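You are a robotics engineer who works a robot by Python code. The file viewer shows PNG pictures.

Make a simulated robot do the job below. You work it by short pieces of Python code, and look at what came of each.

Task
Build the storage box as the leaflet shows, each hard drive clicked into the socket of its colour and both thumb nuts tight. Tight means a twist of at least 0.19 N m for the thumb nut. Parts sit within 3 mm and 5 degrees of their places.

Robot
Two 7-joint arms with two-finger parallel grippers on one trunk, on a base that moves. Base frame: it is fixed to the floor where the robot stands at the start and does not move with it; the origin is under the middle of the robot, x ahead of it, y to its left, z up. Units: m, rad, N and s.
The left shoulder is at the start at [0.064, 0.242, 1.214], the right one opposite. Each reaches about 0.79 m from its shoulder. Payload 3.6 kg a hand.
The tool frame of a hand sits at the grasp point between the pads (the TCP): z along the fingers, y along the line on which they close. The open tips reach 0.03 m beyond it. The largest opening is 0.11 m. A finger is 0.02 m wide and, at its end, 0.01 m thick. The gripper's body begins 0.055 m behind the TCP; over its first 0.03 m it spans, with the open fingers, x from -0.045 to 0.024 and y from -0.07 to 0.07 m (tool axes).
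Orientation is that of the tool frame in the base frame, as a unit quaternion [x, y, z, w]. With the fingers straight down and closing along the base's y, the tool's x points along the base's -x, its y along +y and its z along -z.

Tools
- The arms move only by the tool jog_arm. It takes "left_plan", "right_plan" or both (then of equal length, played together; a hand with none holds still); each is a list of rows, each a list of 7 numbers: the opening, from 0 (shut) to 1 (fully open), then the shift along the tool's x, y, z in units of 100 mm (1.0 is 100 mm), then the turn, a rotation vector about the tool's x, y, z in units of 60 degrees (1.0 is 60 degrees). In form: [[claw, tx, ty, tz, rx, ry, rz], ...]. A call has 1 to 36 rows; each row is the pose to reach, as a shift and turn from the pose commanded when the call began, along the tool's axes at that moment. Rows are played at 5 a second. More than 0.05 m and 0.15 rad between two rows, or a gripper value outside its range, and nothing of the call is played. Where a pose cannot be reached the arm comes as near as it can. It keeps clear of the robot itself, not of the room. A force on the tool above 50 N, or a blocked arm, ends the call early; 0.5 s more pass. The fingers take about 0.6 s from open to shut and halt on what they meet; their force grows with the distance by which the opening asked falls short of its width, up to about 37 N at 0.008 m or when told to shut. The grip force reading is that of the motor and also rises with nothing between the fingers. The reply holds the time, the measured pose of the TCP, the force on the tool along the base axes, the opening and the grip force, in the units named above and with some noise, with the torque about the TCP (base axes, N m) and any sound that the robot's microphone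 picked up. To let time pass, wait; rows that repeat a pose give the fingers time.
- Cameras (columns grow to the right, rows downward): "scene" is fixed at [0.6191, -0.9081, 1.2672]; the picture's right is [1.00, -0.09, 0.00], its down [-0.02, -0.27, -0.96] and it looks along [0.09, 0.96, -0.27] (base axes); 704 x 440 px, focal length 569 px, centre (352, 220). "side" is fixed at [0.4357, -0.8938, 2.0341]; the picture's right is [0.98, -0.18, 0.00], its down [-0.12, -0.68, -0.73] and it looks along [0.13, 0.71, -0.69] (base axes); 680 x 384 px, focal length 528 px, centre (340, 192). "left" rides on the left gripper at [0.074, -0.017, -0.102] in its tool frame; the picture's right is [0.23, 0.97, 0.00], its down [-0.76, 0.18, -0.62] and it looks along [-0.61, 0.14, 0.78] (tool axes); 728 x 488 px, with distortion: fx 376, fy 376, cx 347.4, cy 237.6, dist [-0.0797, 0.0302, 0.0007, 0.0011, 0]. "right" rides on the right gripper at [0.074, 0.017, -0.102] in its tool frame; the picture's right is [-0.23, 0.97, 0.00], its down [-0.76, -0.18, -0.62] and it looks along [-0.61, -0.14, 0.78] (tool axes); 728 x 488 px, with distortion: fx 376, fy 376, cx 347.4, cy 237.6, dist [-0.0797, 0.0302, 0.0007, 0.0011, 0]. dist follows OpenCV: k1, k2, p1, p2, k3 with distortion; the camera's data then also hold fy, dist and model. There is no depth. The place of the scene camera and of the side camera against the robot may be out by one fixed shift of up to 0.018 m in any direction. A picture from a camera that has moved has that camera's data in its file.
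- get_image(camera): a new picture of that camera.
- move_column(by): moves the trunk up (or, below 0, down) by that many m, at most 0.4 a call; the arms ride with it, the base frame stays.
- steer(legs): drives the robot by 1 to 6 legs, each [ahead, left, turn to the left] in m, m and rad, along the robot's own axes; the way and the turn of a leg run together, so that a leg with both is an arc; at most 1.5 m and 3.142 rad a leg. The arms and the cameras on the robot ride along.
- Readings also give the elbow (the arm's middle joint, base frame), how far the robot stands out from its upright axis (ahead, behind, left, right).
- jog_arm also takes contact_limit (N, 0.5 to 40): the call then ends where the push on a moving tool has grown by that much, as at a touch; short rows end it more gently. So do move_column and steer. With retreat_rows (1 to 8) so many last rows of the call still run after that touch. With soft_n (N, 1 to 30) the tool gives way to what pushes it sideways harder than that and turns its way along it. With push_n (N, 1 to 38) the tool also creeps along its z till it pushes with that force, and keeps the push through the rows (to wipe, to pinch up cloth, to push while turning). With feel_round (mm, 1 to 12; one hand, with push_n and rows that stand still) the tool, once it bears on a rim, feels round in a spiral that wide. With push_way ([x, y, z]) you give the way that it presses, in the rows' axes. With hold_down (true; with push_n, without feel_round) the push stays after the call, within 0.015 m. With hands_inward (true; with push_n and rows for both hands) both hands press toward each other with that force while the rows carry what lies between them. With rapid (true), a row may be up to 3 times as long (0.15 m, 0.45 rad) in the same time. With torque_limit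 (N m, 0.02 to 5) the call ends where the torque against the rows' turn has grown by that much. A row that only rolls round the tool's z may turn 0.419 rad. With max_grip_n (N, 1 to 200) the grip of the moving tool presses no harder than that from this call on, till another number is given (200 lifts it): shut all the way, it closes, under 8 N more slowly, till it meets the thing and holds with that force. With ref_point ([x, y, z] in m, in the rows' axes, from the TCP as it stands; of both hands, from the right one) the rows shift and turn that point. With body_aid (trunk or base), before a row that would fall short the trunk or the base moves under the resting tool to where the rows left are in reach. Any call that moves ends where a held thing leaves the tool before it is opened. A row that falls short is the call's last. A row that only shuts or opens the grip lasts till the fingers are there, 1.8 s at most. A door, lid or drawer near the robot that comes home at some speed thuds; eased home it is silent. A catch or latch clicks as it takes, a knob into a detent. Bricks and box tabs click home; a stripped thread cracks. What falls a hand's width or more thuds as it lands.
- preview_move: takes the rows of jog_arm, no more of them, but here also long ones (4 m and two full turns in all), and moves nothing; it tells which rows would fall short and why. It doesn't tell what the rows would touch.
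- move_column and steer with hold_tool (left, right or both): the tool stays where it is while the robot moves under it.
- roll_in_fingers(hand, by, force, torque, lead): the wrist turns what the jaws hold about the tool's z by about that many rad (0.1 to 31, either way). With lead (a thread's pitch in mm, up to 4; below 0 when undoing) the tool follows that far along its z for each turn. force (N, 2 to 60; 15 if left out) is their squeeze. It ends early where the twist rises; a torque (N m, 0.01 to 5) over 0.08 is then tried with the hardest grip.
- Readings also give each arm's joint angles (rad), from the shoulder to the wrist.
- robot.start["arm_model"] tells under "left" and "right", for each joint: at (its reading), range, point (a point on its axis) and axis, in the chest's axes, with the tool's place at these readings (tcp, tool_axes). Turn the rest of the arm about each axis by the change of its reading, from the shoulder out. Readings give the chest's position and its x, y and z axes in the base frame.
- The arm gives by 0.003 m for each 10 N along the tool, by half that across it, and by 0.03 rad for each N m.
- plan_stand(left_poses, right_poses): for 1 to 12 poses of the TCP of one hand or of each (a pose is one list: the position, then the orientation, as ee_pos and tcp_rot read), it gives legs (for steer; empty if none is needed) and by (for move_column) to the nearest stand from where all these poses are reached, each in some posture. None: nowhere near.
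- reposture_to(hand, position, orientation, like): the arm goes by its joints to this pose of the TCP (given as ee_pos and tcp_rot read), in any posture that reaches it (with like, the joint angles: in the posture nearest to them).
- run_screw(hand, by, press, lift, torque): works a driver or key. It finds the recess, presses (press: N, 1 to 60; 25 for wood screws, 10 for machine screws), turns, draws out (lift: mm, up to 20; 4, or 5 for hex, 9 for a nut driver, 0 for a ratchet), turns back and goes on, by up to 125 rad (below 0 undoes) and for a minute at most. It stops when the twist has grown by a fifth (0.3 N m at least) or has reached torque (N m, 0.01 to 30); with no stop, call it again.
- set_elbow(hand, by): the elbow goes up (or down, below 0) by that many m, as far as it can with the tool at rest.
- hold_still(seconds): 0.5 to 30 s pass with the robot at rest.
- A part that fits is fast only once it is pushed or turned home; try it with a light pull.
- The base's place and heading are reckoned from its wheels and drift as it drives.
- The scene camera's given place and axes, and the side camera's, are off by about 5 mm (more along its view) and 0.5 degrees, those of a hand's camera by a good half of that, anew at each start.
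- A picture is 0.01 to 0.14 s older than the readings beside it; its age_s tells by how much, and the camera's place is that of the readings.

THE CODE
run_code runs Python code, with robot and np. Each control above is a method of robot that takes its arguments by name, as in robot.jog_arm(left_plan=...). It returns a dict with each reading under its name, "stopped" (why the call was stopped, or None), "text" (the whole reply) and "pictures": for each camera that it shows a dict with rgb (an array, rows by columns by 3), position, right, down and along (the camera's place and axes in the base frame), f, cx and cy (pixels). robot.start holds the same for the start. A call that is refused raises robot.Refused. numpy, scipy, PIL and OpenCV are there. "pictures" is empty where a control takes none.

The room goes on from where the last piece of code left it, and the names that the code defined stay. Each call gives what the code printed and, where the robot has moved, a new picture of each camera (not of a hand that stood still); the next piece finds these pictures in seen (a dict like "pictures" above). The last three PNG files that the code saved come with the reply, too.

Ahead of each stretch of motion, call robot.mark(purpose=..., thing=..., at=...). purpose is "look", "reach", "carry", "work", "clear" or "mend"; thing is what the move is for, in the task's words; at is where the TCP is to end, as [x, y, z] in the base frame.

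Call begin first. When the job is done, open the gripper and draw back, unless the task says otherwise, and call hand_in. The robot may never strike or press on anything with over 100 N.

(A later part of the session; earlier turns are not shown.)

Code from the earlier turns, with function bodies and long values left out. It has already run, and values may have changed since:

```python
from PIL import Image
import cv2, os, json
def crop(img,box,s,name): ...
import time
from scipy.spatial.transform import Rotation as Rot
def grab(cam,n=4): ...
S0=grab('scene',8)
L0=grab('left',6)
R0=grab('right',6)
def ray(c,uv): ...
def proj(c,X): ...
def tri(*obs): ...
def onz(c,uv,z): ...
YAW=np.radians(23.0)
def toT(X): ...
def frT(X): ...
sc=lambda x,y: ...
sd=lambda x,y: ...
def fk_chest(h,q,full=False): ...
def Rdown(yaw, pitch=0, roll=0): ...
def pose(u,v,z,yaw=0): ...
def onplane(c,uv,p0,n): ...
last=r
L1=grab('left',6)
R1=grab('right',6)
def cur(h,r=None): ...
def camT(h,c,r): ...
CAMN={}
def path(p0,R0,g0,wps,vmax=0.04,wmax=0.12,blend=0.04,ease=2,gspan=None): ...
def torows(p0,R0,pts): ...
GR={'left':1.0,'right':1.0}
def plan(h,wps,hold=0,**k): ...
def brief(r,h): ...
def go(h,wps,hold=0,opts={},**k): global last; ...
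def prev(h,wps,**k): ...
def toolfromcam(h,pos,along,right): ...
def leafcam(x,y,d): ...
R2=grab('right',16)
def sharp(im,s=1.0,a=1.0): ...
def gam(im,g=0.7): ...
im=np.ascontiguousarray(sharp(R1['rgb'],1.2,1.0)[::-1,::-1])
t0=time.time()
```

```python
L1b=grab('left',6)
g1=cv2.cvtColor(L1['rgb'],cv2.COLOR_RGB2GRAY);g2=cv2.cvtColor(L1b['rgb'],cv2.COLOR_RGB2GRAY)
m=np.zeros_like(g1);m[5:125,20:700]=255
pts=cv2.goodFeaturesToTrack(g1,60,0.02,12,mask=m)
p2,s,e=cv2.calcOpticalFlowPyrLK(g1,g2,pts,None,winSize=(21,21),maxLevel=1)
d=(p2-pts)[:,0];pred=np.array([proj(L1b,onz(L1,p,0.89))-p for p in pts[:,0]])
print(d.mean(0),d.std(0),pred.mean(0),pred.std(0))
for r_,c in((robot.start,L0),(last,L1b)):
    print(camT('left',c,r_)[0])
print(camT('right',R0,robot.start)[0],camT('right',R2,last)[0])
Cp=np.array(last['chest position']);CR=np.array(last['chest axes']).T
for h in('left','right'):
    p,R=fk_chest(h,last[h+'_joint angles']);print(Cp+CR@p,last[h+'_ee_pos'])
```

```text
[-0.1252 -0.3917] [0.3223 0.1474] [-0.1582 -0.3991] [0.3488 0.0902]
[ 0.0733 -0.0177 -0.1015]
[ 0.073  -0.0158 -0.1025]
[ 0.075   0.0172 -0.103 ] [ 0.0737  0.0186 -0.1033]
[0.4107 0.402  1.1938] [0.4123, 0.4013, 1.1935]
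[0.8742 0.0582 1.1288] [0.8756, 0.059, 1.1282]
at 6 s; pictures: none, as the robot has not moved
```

```python
V={'L0':L0,'L1':L1,'L1b':L1b,'R0':R0,'R1':R1,'R2':R2}
PAIRS=[('left',L0,robot.start),('right',R0,robot.start),('left',L1b,last),('right',R2,last)]
def W(u,v,z,yaw=0,g=1.0,pitch=0,roll=0): return (frT([u,v,z]),Rdown(YAW+np.radians(yaw),np.radians(pitch),np.radians(roll)),g)
def go2(wl,wr,hold=0,pre=False,**k):
    global last
    a,_=plan('left',wl,**k);b,_=plan('right',wr,**k);n=max(len(a),len(b))+hold
    a+=[a[-1]]*(n-len(a));b+=[b[-1]]*(n-len(b))
    if pre: r=robot.preview_move(left_plan=a,right_plan=b);print(n,r['text']);return r
    r=robot.jog_arm(left_plan=a,right_plan=b);last=r;GR['left']=a[-1][0];GR['right']=b[-1][0];brief(r,'left');brief(r,'right');return r
def snap(name,h,n=5):
    c=grab(h,n);c['hand']=h;c['width']=last[h+'_width'];V[name]=c;PAIRS.append((h,c,last));print(name,camT(h,c,last)[0]);return c
wl=[W(0.53,-0.065,1.08,-13,0.04/0.11)];wr=[W(0.62,-0.42,1.19,0),W(0.50,-0.47,1.19,0)]
r=go2(wl,wr,pre=True)
if 'fall short' not in r['text']:
    robot.mark(purpose='look',thing='sockets of the base plate',at=list(map(float,wl[-1][0])))
    go2(wl,wr)
    snap('L2','left');snap('R3','right')
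    crop(gam(V['L2']['rgb']),(0,0,728,300),2.2,'a.png')
```

```text
12 every row is in reach
t=8.6 left T=[ 0.5303 -0.0636  1.0809] rotvec=[ 0.   0.  12.9] F=[-0.5 -0.1 -0.5] M=[-0.04 -0.01  0.  ] w=0.0402 gf=0.1 stopped=None
   ["left joints allow a turn about the tool's z of: [5.061, -0.873]", "right joints allow a turn about the tool's z of: [0.349, -5.934]"]
t=8.6 right T=[ 0.4986 -0.472   1.1894] rotvec=[-0.04 -0.36 -0.07] F=[ 0.2  0.7 -0.2] M=[-0.01  0.01  0.  ] w=0.11 gf=0.0 stopped=None
   ["left joints allow a turn about the tool's z of: [5.061, -0.873]", "right joints allow a turn about the tool's z of: [0.349, -5.934]"]
L2 [ 0.0728 -0.0173 -0.1012]
R3 [ 0.0734  0.0175 -0.1026]
at 9 s; pictures: scene, right, left, side, a.png
```

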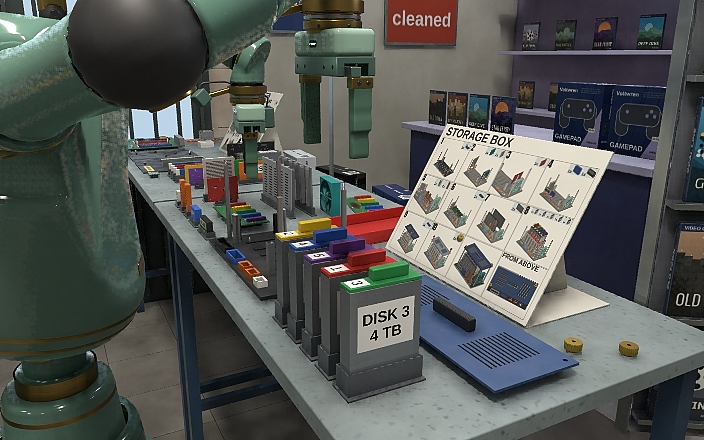

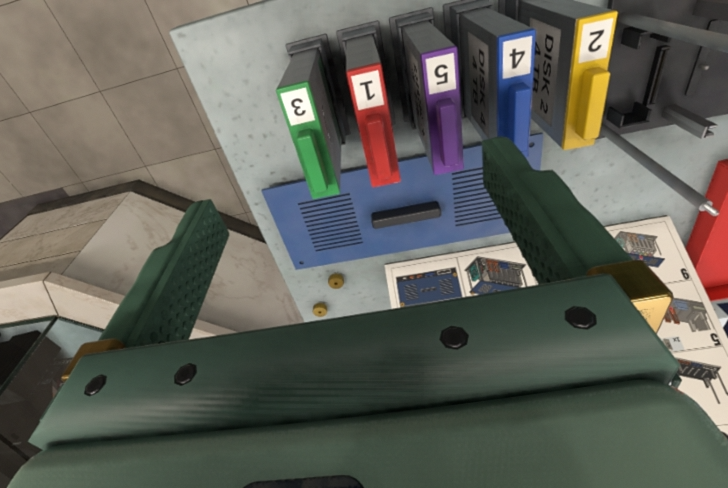

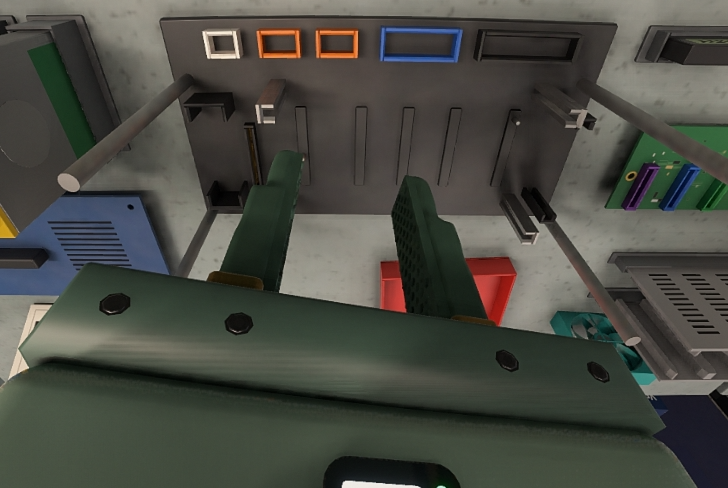

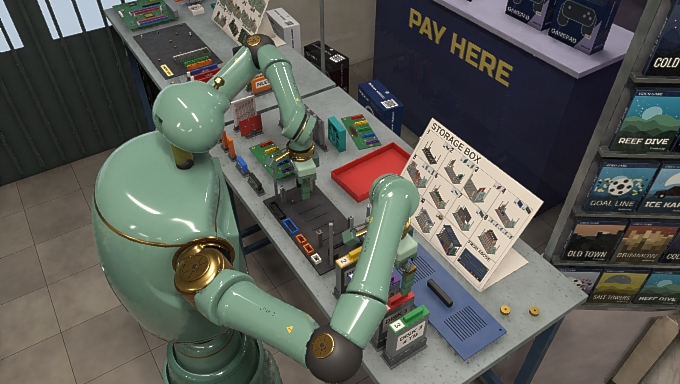

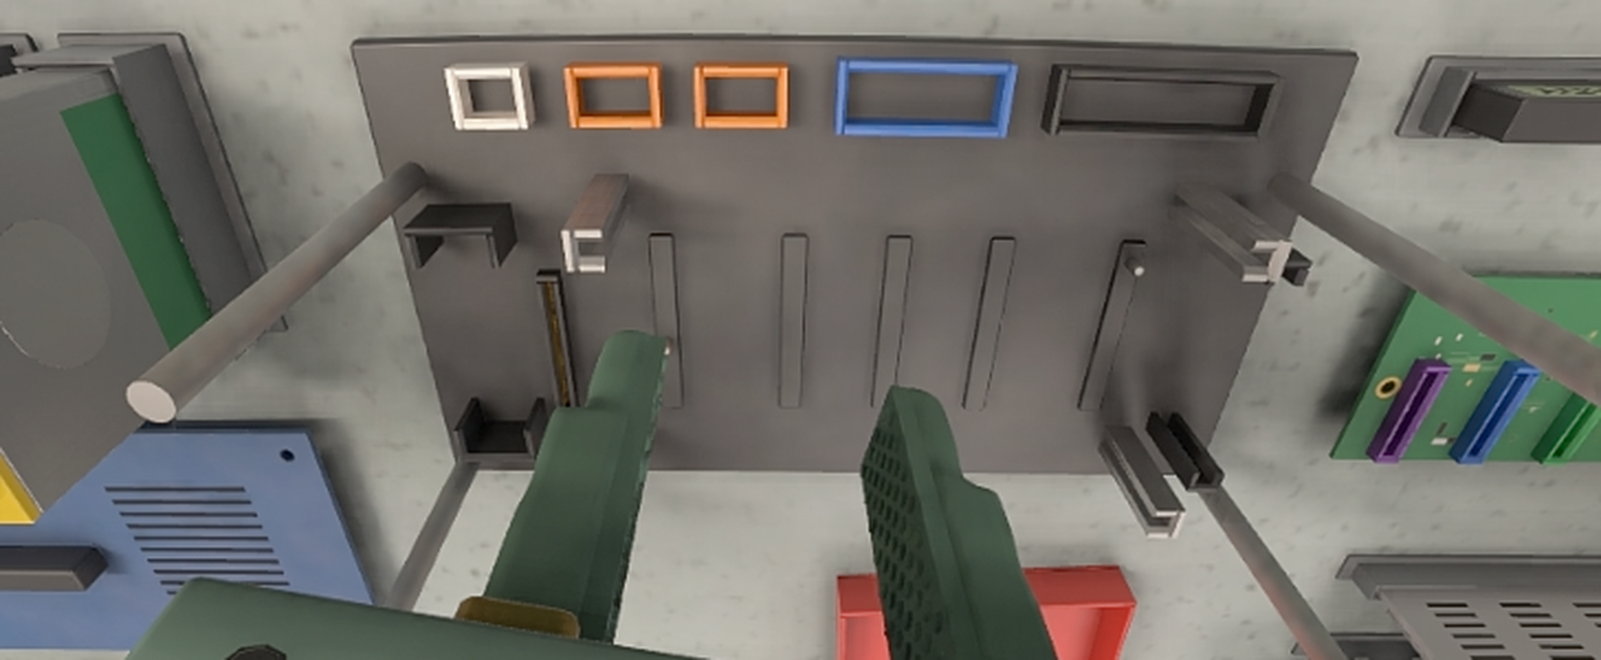

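```python
L2=V['L2']
print(last['left_joint angles'],last['left_elbow'])
def zoom(c,box,s,name,g=0.7,step=10,pts=None,lines=None):
    x0,y0,x1,y1=box;im=gam(c['rgb'],g)
    M=np.array([[s,0,-x0*s],[0,s,-y0*s]],float)   # pixel index coords -> zoomed
    z=cv2.warpAffine(im,M,(int((x1-x0)*s),int((y1-y0)*s)),flags=cv2.INTER_CUBIC)
    if step:
        for x in range((x0//step+1)*step,x1,step):
            X=int((x-x0)*s);cv2.line(z,(X,0),(X,8),(255,255,0),1);cv2.putText(z,str(x),(X-12,20),0,0.38,(255,255,0),1)
        for y in range((y0//step+1)*step,y1,step):
            Y=int((y-y0)*s);cv2.line(z,(0,Y),(8,Y),(255,255,0),1);cv2.putText(z,str(y),(10,Y+4),0,0.38,(255,255,0),1)
    f=lambda p:tuple(int(round(t*16)) for t in np.clip((np.array(p)-[x0,y0])*s,-3e4,3e4))
    for p in ([] if pts is None else pts): cv2.circle(z,f(p),40,(255,0,255),1,cv2.LINE_AA,4)
    for L in ([] if lines is None else lines):
        for a,b in zip(L[:-1],L[1:]): cv2.line(z,f(a),f(b),(0,255,0),1,cv2.LINE_AA,4)
    if name: Image.fromarray(z).save(name)
    return z
zoom(L1,(345,235,465,325),10,'a.png');zoom(L2,(540,290,670,400),10,'b.png')
for w in ([W(0.66,0.0,1.13,45,0.36)],[W(0.66,0.0,1.13,45,0.36),W(0.852,0.25,1.07,90,0.36)],[W(0.852,0.25,1.10,90,0.36),W(0.852,0.25,0.97,90,0.36)]):
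    prev('left',w)
```

```text
[-0.972, 2.566, 1.292, 2.238, 2.353, -1.585, 2.07] [0.4437, 0.4243, 1.3335]
11 every row is in reach
19 every row is in reach
21 every row is in reach
at 9 s; pictures: scene, side, a.png, b.png
```

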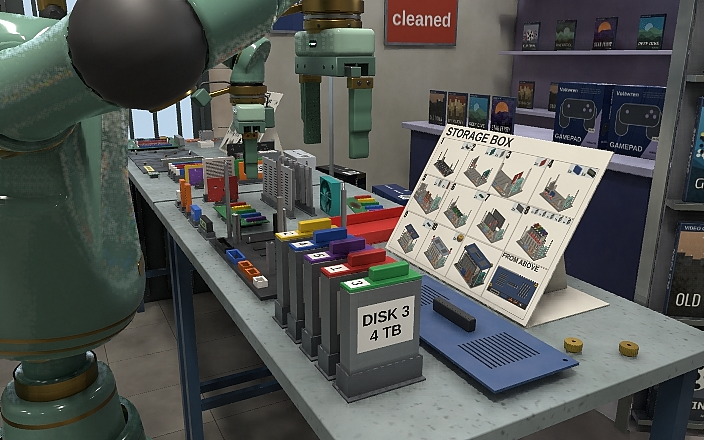

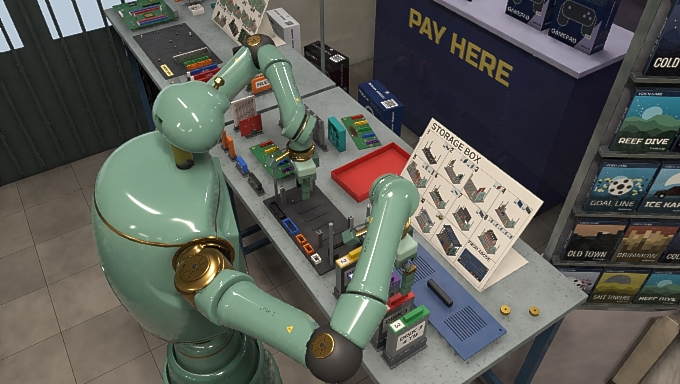

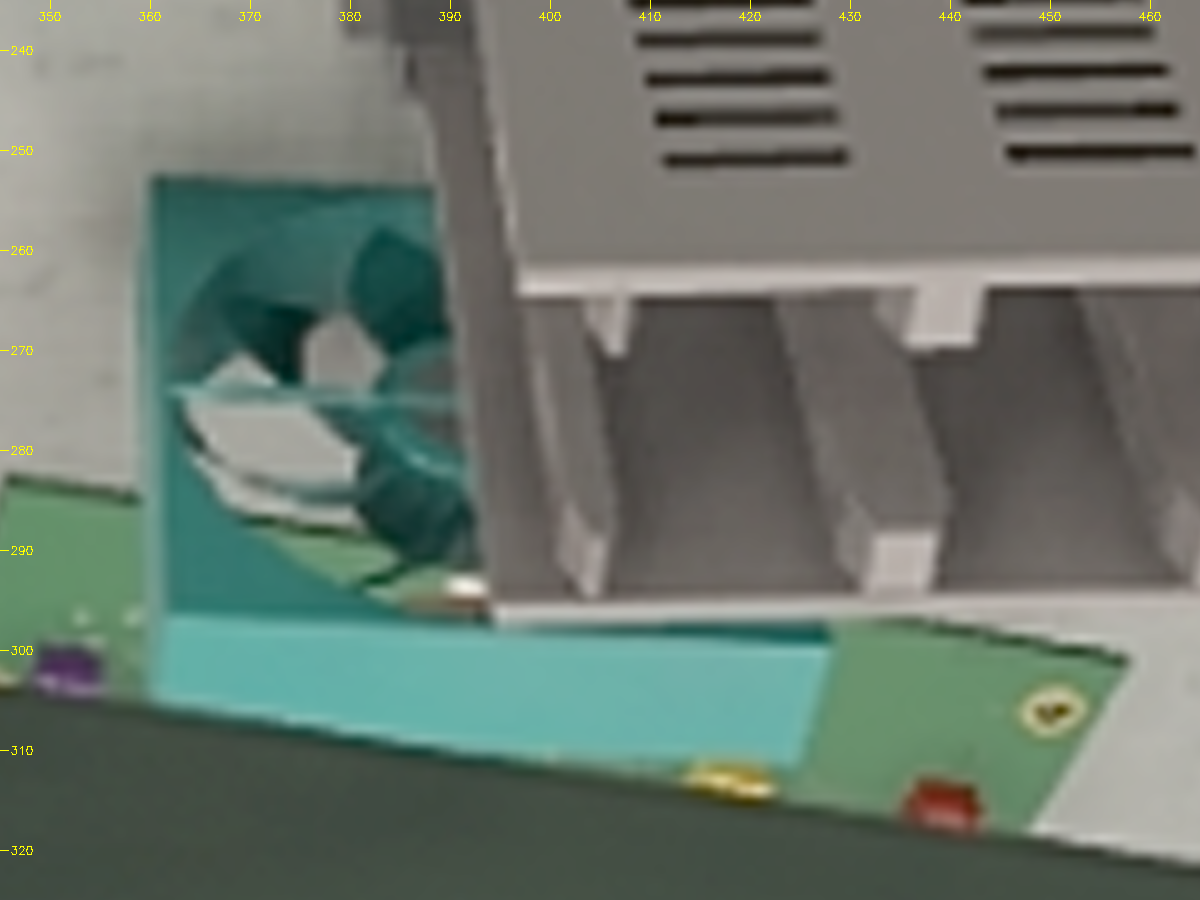

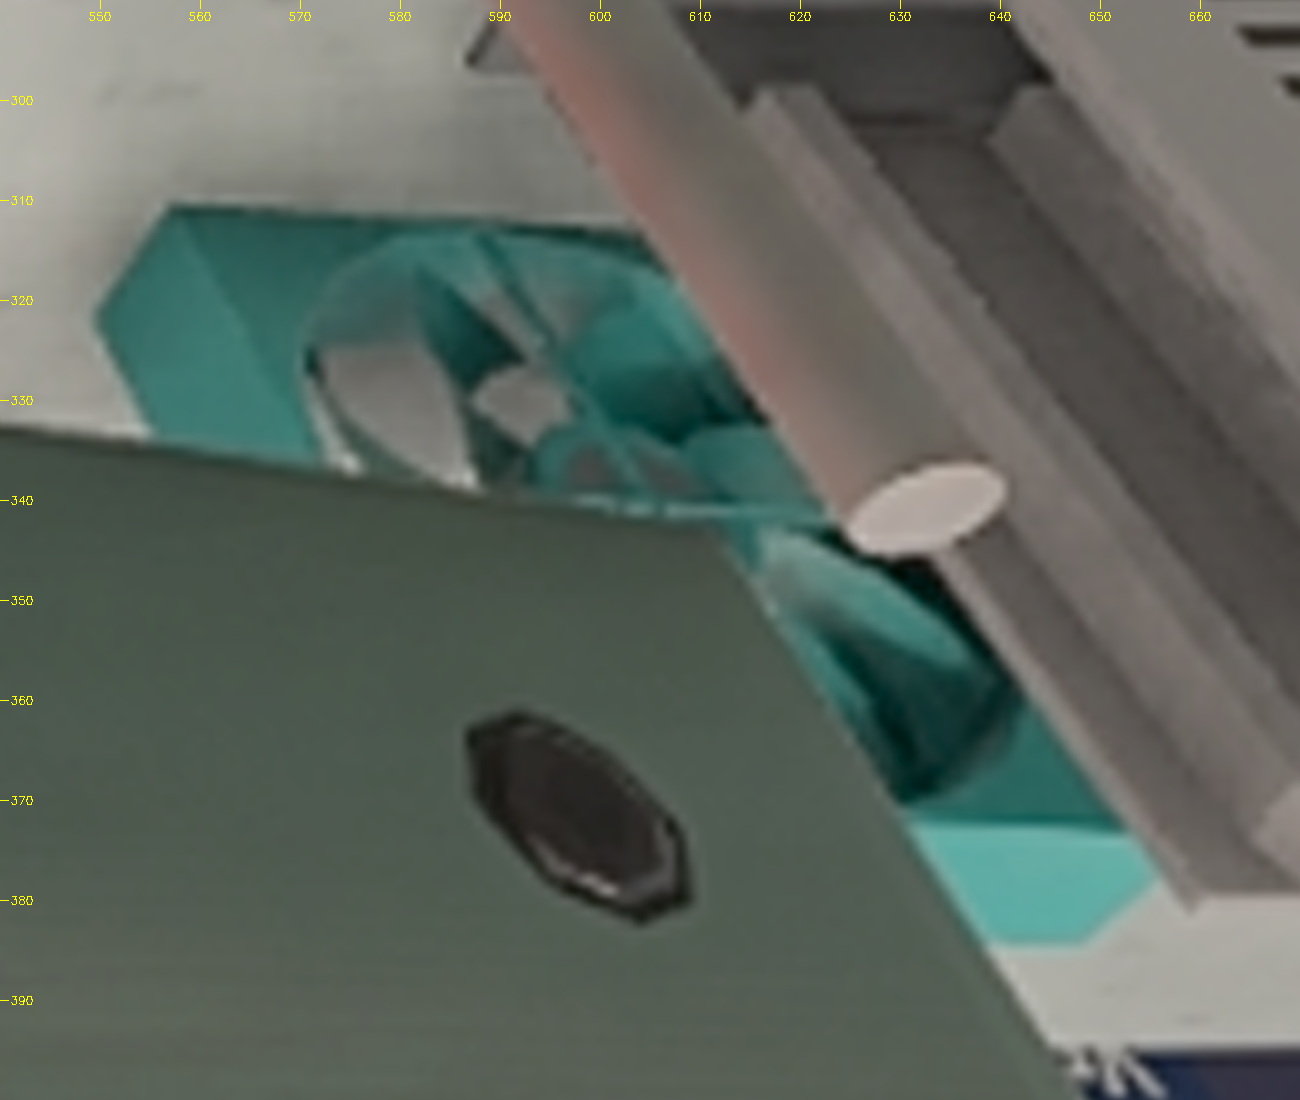

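```python
from scipy.signal import fftconvolve
def rl(im,sig,n=25):
    k=cv2.getGaussianKernel(9,sig);im=im.astype(np.float32)+1;est=im.copy()
    for i in range(n):
        b=cv2.sepFilter2D(est,-1,k,k);est*=cv2.sepFilter2D(im/b,-1,k,k)
    return np.clip(est-1,0,255).astype(np.uint8)
im=rl(np.ascontiguousarray(R2['rgb'][::-1,::-1]),0.9,30)
a=np.array(Image.fromarray(im).crop((425,275,485,345)).resize((720,840),Image.BICUBIC))
b=np.array(Image.fromarray(im).crop((150,400,210,470)).resize((720,840),Image.BICUBIC))
Image.fromarray(np.hstack([a,b])).save('a.png')
a=np.array(Image.fromarray(im).crop((305,275,350,335)).resize((630,840),Image.BICUBIC))
b=np.array(Image.fromarray(S0['rgb']).crop((310,168,355,228)).resize((630,840),Image.BICUBIC))
Image.fromarray(gam(np.hstack([a,b]))).save('b.png')
print(toT(tri((L1,(360.2,252.7)),(L2,(556.8,310.5)))[0]),tri((L1,(360.2,252.7)),(L2,(556.8,310.5)))[1])
for uv in[(361.3,296.6),(428,299.7),(425.2,311.5)]:print(toT(onz(L1,uv,0.957)))
```

```text
[0.8407 0.22   0.856 ] [array([ 0.1, -0.6]), array([-0.2,  0.6])]
[0.8311 0.2186 0.957 ]
[0.8402 0.3077 0.957 ]
[0.8642 0.3064 0.957 ]
at 9 s; pictures: a.png, b.png
```

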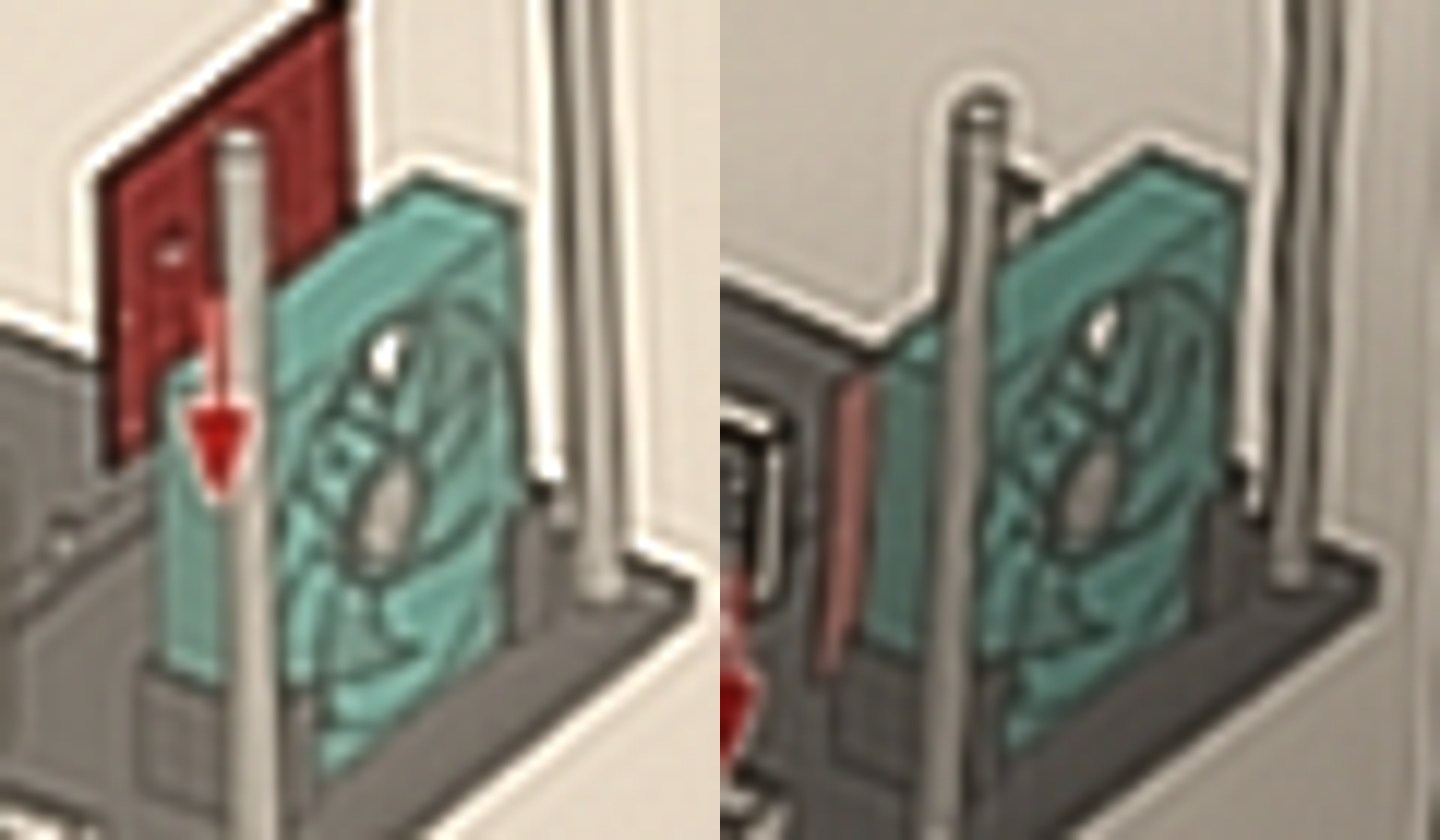

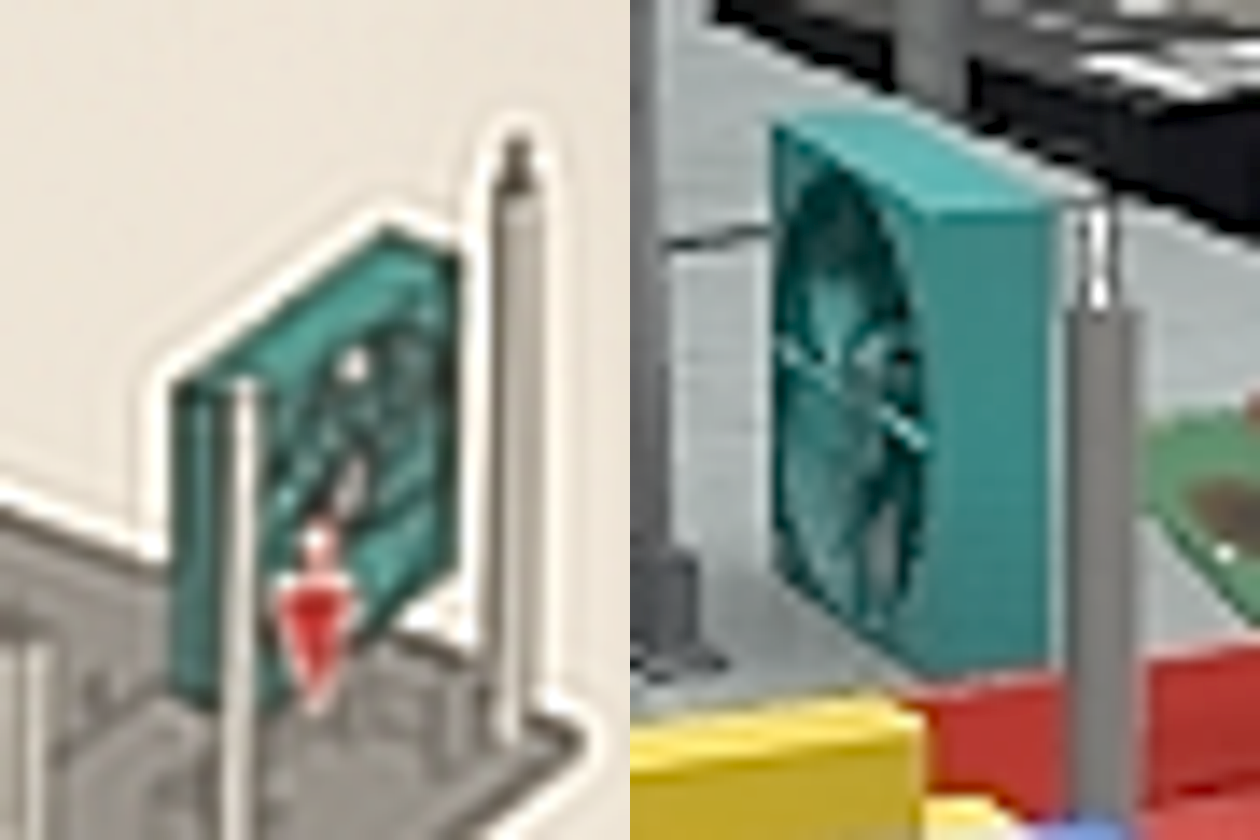

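```python
robot.mark(purpose='reach',thing='fan',at=list(map(float,frT([0.855,0.262,0.955]))))
go('left',[W(0.635,0.0,1.125,50,0.04/0.11)])
L3=snap('L3','left')
crop(gam(L3['rgb']),(0,0,728,330),2.2,'a.png')
```

```text
t=11.5 left T=[0.6354 0.0002 1.1239] rotvec=[  0.14   0.51 -49.91] F=[ 0.2 -0.4  0.2] M=[-0.01 -0.01 -0.01] w=0.0402 gf=0.0 stopped=None
   ["left joints allow a turn about the tool's z of: [5.934, -0.524]"]
L3 [ 0.0731 -0.0178 -0.1019]
at 11 s; pictures: scene, left, side, a.png
```

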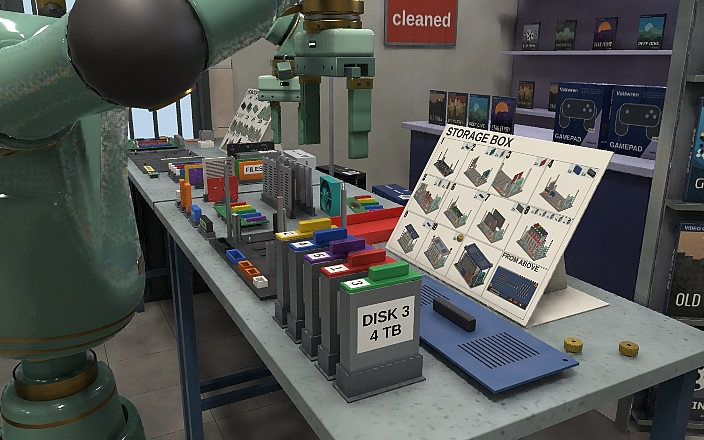

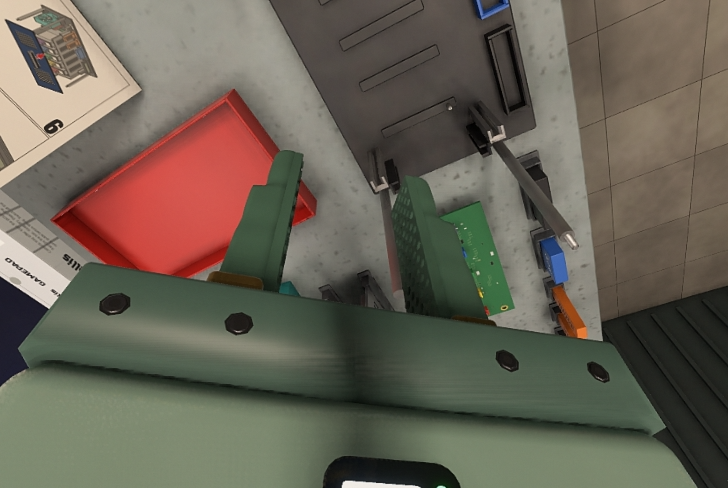

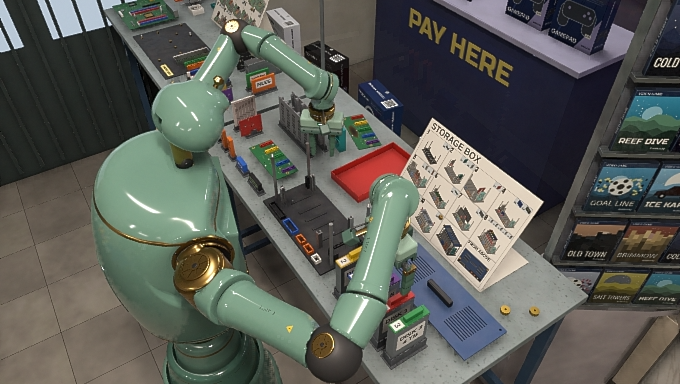

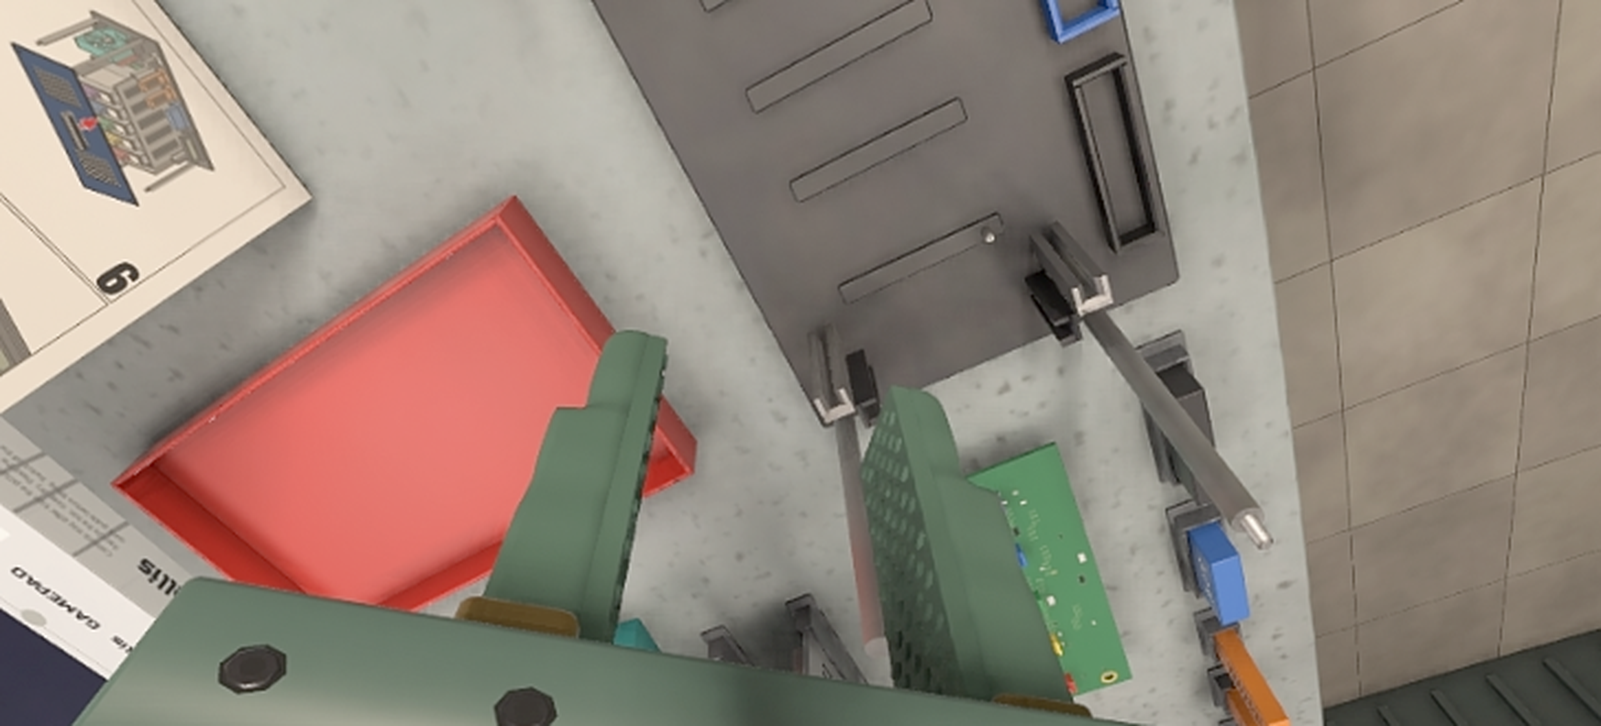

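```python
go('left',[W(0.76,0.12,1.11,68,0.04/0.11),W(0.856,0.255,1.05,84,0.045/0.11)])
L4=snap('L4','left')
crop(gam(L4['rgb']),(0,0,728,330),2.2,'a.png')
```

```text
t=14.2 left T=[0.8537 0.2546 1.0502] rotvec=[  0.08  -0.37 -84.09] F=[-0.4 -0.5  0.7] M=[0.05 0.01 0.  ] w=0.0449 gf=0.0 stopped=None
   ["left joints allow a turn about the tool's z of: [5.236, -0.873]"]
L4 [ 0.0747 -0.019  -0.1032]
at 14 s; pictures: scene, left, side, a.png
```

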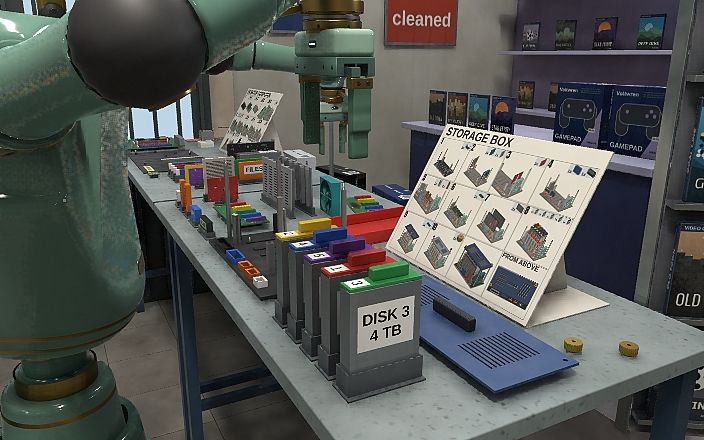

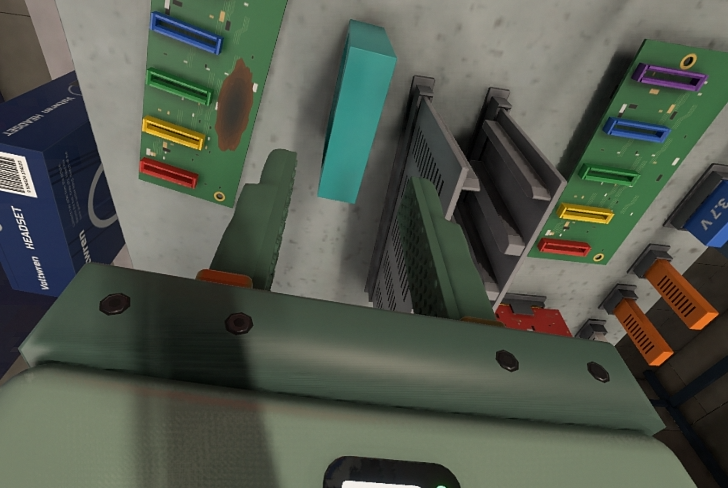

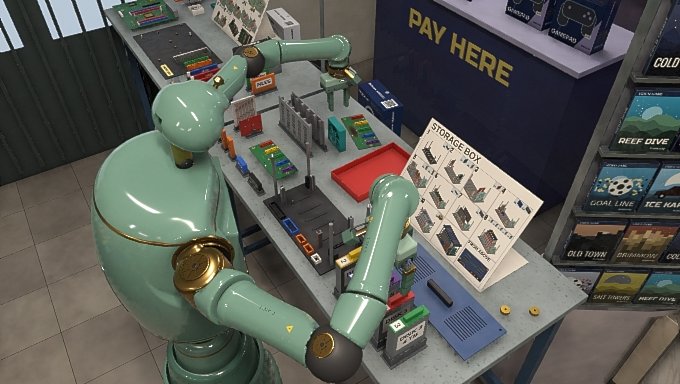

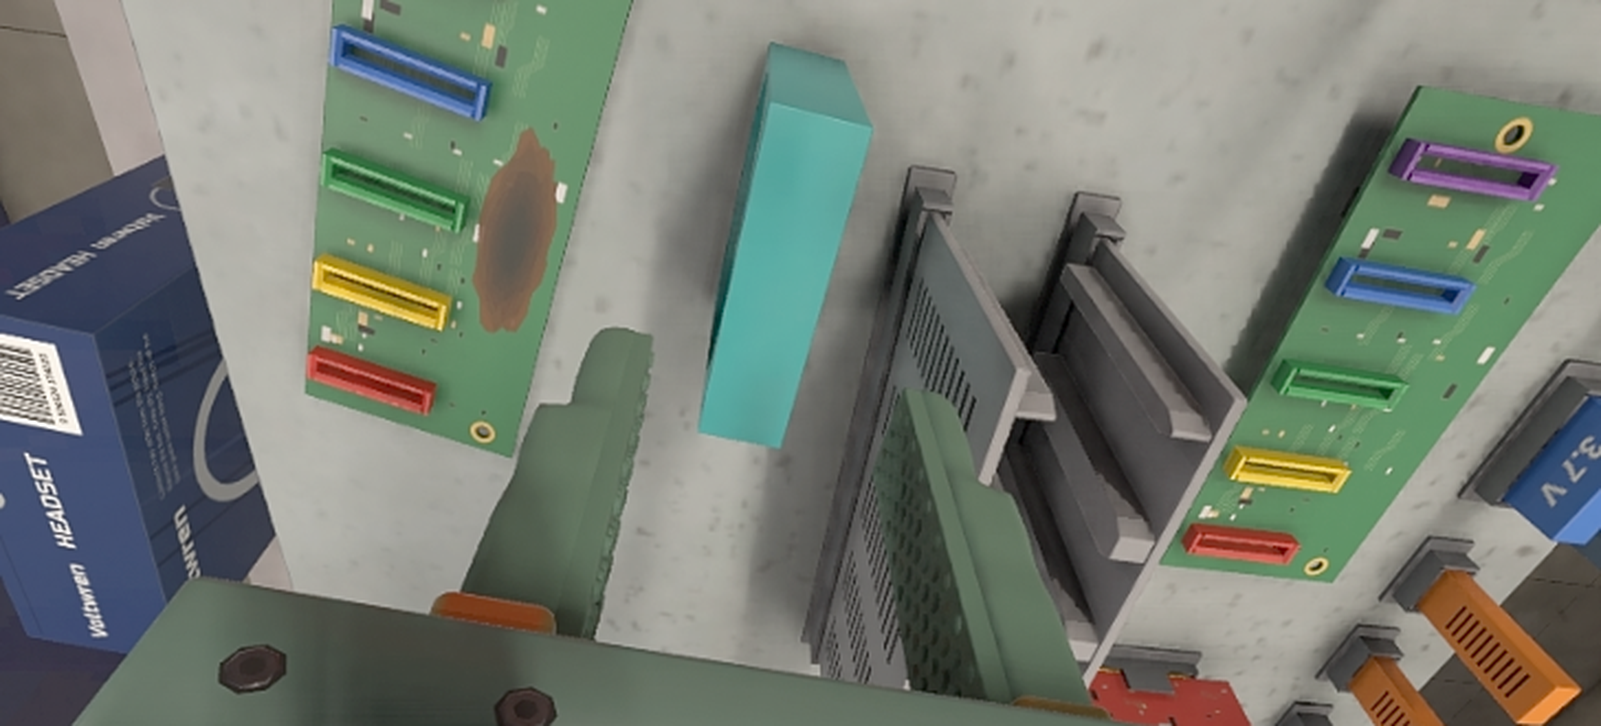

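```python
from scipy.optimize import least_squares
RT=Rot.from_euler('z',YAW)   # table frame -> base
def toTn(X): return RT.inv().apply(X)
def frTn(X): return RT.apply(X)
def camR(c): return Rot.from_matrix(np.stack([c['right'],c['down'],c['along']],1))
# nominal mount
def nominal(h):
    ts=[];Ms=[]
    for hh,c,r_ in PAIRS:
        if hh==h: t,M=camT(h,c,r_);ts.append(t);Ms.append(Rot.from_matrix(M))
    return np.mean(ts,0),Rot.concatenate(Ms).mean()
for h in('left','right'):
    t,M=nominal(h);print(t,M.as_matrix().T)
CAL={'left':np.zeros(6),'right':np.zeros(6)}
for k in V: V[k]['hand']='left' if k[0]=='L' else 'right'
def fix(c,cal=None,shift=None):
    """camera in TABLE frame with mount correction (translation, rotation in camera axes)"""
    cal=CAL[c['hand']] if cal is None else cal
    Rc=camR(c);p=np.array(c['position'])+Rc.apply(cal[:3]);Rc=Rc*Rot.from_rotvec(cal[3:6])
    p=toTn(p);Rc=RT.inv()*Rc
    if shift is None: shift=c.get('shift')
    if shift is not None:
        Rs=Rot.from_rotvec(shift[3:6]);o=np.array([0.6,0,0.9]);p=Rs.apply(p-o)+o+shift[:3];Rc=Rs*Rc
    M=Rc.as_matrix();d=dict(c);d.update(position=p,right=M[:,0],down=M[:,1],along=M[:,2]);return d
def gmask(c):
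    m=np.full(c['rgb'].shape[:2],255,np.uint8)
    im=c['rgb'].astype(int)
    if c['hand']=='left':
        cv2.fillPoly(m,[np.array([(0,340),(80,255),(615,333),(670,420),(728,450),(728,488),(0,488)])],0)
    else:
        cv2.fillPoly(m,[np.array([(0,440),(70,345),(615,268),(690,370),(728,400),(728,488),(0,488)])],0)
    w=c.get('width',0.11);t,M=CAMN[c['hand']];M=M.as_matrix();cc=dict(c);cc.update(position=t,right=M[:,0],down=M[:,1],along=M[:,2])
    for s in(-1,1):
        pts=[(x,s*(w/2+y),z) for x in(-0.014,0.014) for y,z in((-0.004,0.035),(0.014,0.035),(0.022,0.0),(0.026,-0.05),(-0.004,-0.05))]
        cv2.fillConvexPoly(m,cv2.convexHull(proj(cc,np.array(pts)).astype(np.int32)),0)
    return m
def ortho(c,z,box,res=0.0007,mask=True):
    us=np.arange(box[0],box[1],res);vs=np.arange(box[2],box[3],res)
    U,Vv=np.meshgrid(us[::-1],vs[::-1],indexing='ij');X=np.stack([U,Vv,np.full_like(U,z)],-1).reshape(-1,3)
    d=(X-c['position']);zz=d@c['along'];bad=(zz<0.02)|(np.hypot(d@c['right'],d@c['down'])>1.5*zz)
    uv=proj(c,X).astype(np.float32);uv[bad]=-10;uv=uv.reshape(U.shape+(2,))
    im=cv2.remap(c['rgb'],uv[...,0],uv[...,1],cv2.INTER_CUBIC)
    m=cv2.remap(gmask(c),uv[...,0],uv[...,1],cv2.INTER_NEAREST) if mask else None
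    return im,m,X.reshape(U.shape+(3,))
ims=[]
for k in['L1','L2','L3','L4']:
    im,m,X=ortho(fix(V[k]),0.857,(0.44,1.0,-0.3,0.55),0.0011);im[m==0]//=4;ims.append(im)
Image.fromarray(np.vstack([np.hstack(ims[:2]),np.hstack(ims[2:])])).save('a.png')
```

```text
[ 0.0734 -0.0175 -0.102 ] [[ 0.2276  0.9738  0.0004]
 [-0.7619  0.1784 -0.6227]
 [-0.6064  0.1414  0.7825]]
[ 0.074   0.0177 -0.103 ] [[-0.227   0.9739 -0.0007]
 [-0.7611 -0.1779 -0.6237]
 [-0.6076 -0.141   0.7816]]
at 14 s; pictures: a.png
```

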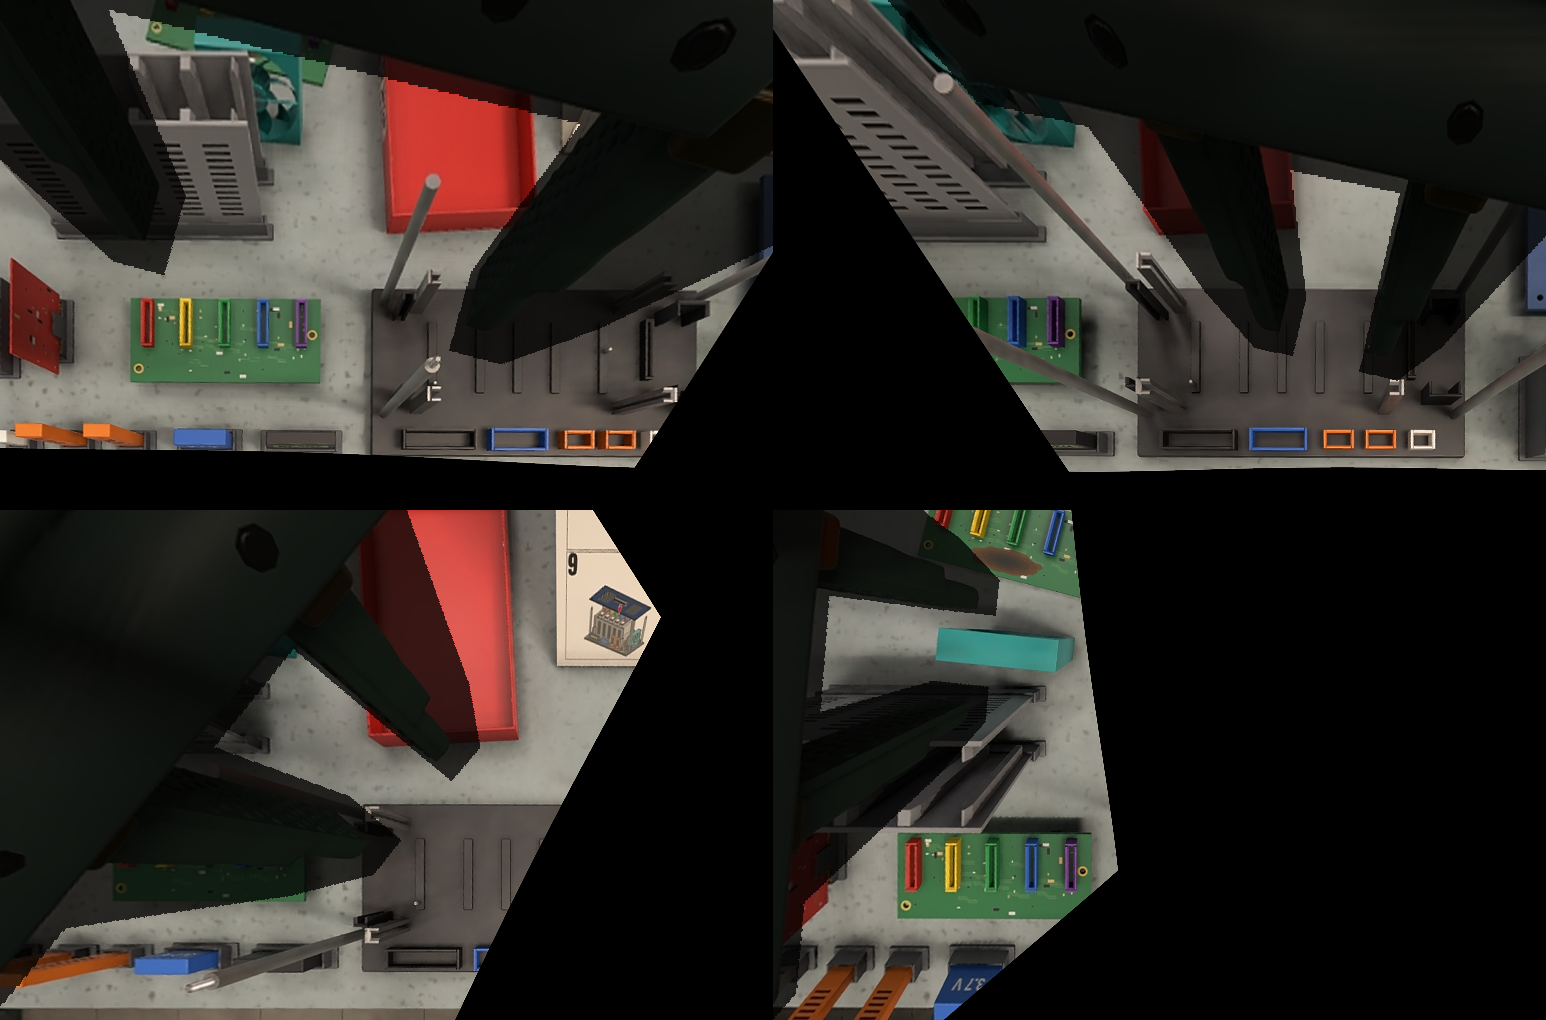

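```python
def gmask(c):
    m=np.full(c['rgb'].shape[:2],255,np.uint8)
    if c['hand']=='left':
        cv2.fillPoly(m,[np.array([(0,340),(80,258),(615,333),(670,420),(728,450),(728,488),(0,488)])],0)
    else:
        cv2.fillPoly(m,[np.array([(0,440),(70,345),(615,268),(690,370),(728,400),(728,488),(0,488)])],0)
    w=c.get('width',0.11);t,M=CAMN[c['hand']];M=M.as_matrix();cc=dict(c);cc.update(position=t,right=M[:,0],down=M[:,1],along=M[:,2])
    for s in(-1,1):
        pts=[(x,s*(w/2+y),z) for x in(-0.012,0.012) for y,z in((-0.002,0.03),(0.011,0.03),(0.018,0.0),(0.02,-0.05),(-0.002,-0.05))]
        cv2.fillConvexPoly(m,cv2.convexHull(proj(cc,np.array(pts)).astype(np.int32)),0)
    if 'extra' in c:
        for poly in c['extra']: cv2.fillPoly(m,[np.array(poly,np.int32)],0)
    return m
def hp(im):
    g=cv2.cvtColor(im,cv2.COLOR_RGB2GRAY).astype(np.float32);g=np.log(g+15)
    return cv2.GaussianBlur(g,(0,0),1.0)-cv2.GaussianBlur(g,(0,0),6)
def match(a,b,z,box,res=0.0007,h=14,S=12,thr=0.8,nmax=250):
    ca,cb=fix(V[a]),fix(V[b]);ia,ma,X=ortho(ca,z,box,res);ib,mb,_=ortho(cb,z,box,res)
    ga,gb=hp(ia),hp(ib);m=cv2.erode(cv2.bitwise_and(ma,mb),np.ones((2*h+7,2*h+7),np.uint8),borderValue=0)
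    m[:h+S]=0;m[-h-S-1:]=0;m[:,:h+S]=0;m[:,-h-S-1:]=0
    pts=cv2.goodFeaturesToTrack(np.clip(ga,-0.08,0.08),nmax,0.01,12,mask=m,blockSize=9);out=[]
    if pts is None: return out
    for x,y in pts[:,0].astype(int):
        n=cv2.matchTemplate(gb[y-h-S:y+h+S+1,x-h-S:x+h+S+1],ga[y-h:y+h+1,x-h:x+h+1],cv2.TM_CCOEFF_NORMED)
        j,i=np.unravel_index(n.argmax(),n.shape)
        if n[j,i]<thr or min(i,j)<1 or max(i,j)>2*S-1: continue
        g=np.array([n[j,i+1]-n[j,i-1],n[j+1,i]-n[j-1,i]])/2;xy=(n[j+1,i+1]+n[j-1,i-1]-n[j+1,i-1]-n[j-1,i+1])/4
        H=np.array([[n[j,i+1]+n[j,i-1]-2*n[j,i],xy],[xy,n[j+1,i]+n[j-1,i]-2*n[j,i]]]);ev=np.linalg.eigvalsh(-H)
        if ev[0]<0.006 or ev[0]<0.15*ev[1]: continue
        d=np.array([i-S,j-S])-np.linalg.solve(H,g)
        Xa=X[y,x];Xb=Xa+np.array([-d[1]*res,-d[0]*res,0])
        out.append((a,b,proj(ca,Xa),proj(cb,Xb),n[j,i]))
    return out
def rays(c,uv):
    K=np.array([[c['f'],0,c['cx']],[0,c.get('fy',c['f']),c['cy']],[0,0,1.]])
    xy=cv2.undistortPointsIter(np.asarray(uv,float).reshape(-1,1,2),K,np.array(c.get('dist',np.zeros(5)),float),None,None,(3,30,1e-9))[:,0]
    return np.c_[xy,np.ones(len(xy))]
def tripair(ca,cb,ra,rb):
    Ma=np.stack([ca['right'],ca['down'],ca['along']]);Mb=np.stack([cb['right'],cb['down'],cb['along']])
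    da=ra@Ma;db=rb@Mb;w=ca['position']-cb['position']
    A=(da*da).sum(1);B=(da*db).sum(1);C=(db*db).sum(1);D=da@w;E=db@w;den=A*C-B*B
    s=(B*E-C*D)/den;t=(A*E-B*D)/den;Pa=ca['position']+da*s[:,None];Pb=cb['position']+db*t[:,None]
    n=np.cross(da,db);n/=np.linalg.norm(n,axis=1)[:,None]
    return (Pa+Pb)/2,((Pa-Pb)*n).sum(1),np.hypot(s,t)
import itertools
MT={}
names=['L0','L1','L2','L3','L4']
for a,b in itertools.combinations(names,2):
    MT[a,b]=match(a,b,0.857,(0.45,0.98,-0.32,0.56))
    MT[a,b]+=match(a,b,0.885,(0.55,0.68,0.14,0.39),res=0.0005,S=16)
    if MT[a,b]:
        ra=rays(V[a],[m[2] for m in MT[a,b]]);rb=rays(V[b],[m[3] for m in MT[a,b]])
        X,e,dd=tripair(fix(V[a]),fix(V[b]),ra,rb)
        print(a,b,len(X),'epi mm',np.median(e)*1e3,np.std(e)*1e3,'z',np.sort(X[:,2])[::max(1,len(X)//10)])
```

```text
L0 L1 129 epi mm -0.6709278269335023 0.6240889733817124 z [0.8598 0.8612 0.8615 0.8698 0.8772 0.8793 0.88   0.8801 0.8804 0.8813 0.8843]
L0 L2 24 epi mm 2.375424005196844 0.353230545473232 z [0.8574 0.8578 0.8578 0.8579 0.8579 0.858  0.8583 0.8586 0.8591 0.8657 0.8832 0.8847]
L0 L3 40 epi mm 1.0464919878081431 0.27948221320715594 z [0.8619 0.862  0.8621 0.8622 0.8622 0.8624 0.8625 0.8626 0.8626 0.8627]
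L0 L4 19 epi mm -0.17427753362076376 0.457073310243917 z [0.8603 0.8603 0.8603 0.8603 0.8604 0.8604 0.861  0.861  0.8611 0.8611 0.8611 0.8612 0.8612 0.8613 0.8615 0.8622 0.8868 0.8868 0.887 ]
L1 L2 22 epi mm 1.7777355001695954 0.532019692827752 z [0.8556 0.8559 0.856  0.8561 0.8562 0.8562 0.8562 0.8564 0.857  0.8692 0.8822]
L1 L3 54 epi mm 1.590944921275416 0.6510085120406917 z [0.8612 0.8615 0.8617 0.8619 0.8622 0.8624 0.8624 0.8625 0.8625 0.8627 0.8632]
L1 L4 60 epi mm 0.3211184361739841 0.5627990694395103 z [0.8603 0.8606 0.8612 0.8617 0.8795 0.8796 0.8797 0.8797 0.8798 0.8801]
L2 L3 23 epi mm -3.4655579144255073 0.23508445509011586 z [0.8586 0.8589 0.859  0.8602 0.8604 0.8604 0.8605 0.8606 0.8608 0.8609 0.8678 0.8731]
L2 L4 8 epi mm -2.191754481961227 0.30331813176831784 z [0.858  0.858  0.8581 0.8582 0.8582 0.8583 0.8583 0.8836]
L3 L4 20 epi mm 1.163462500372043 0.17161310893632978 z [0.8587 0.8589 0.8593 0.8595 0.8595 0.8596 0.8597 0.8603 0.8616 0.878 ]
at 14 s; pictures: none, as the robot has not moved
```

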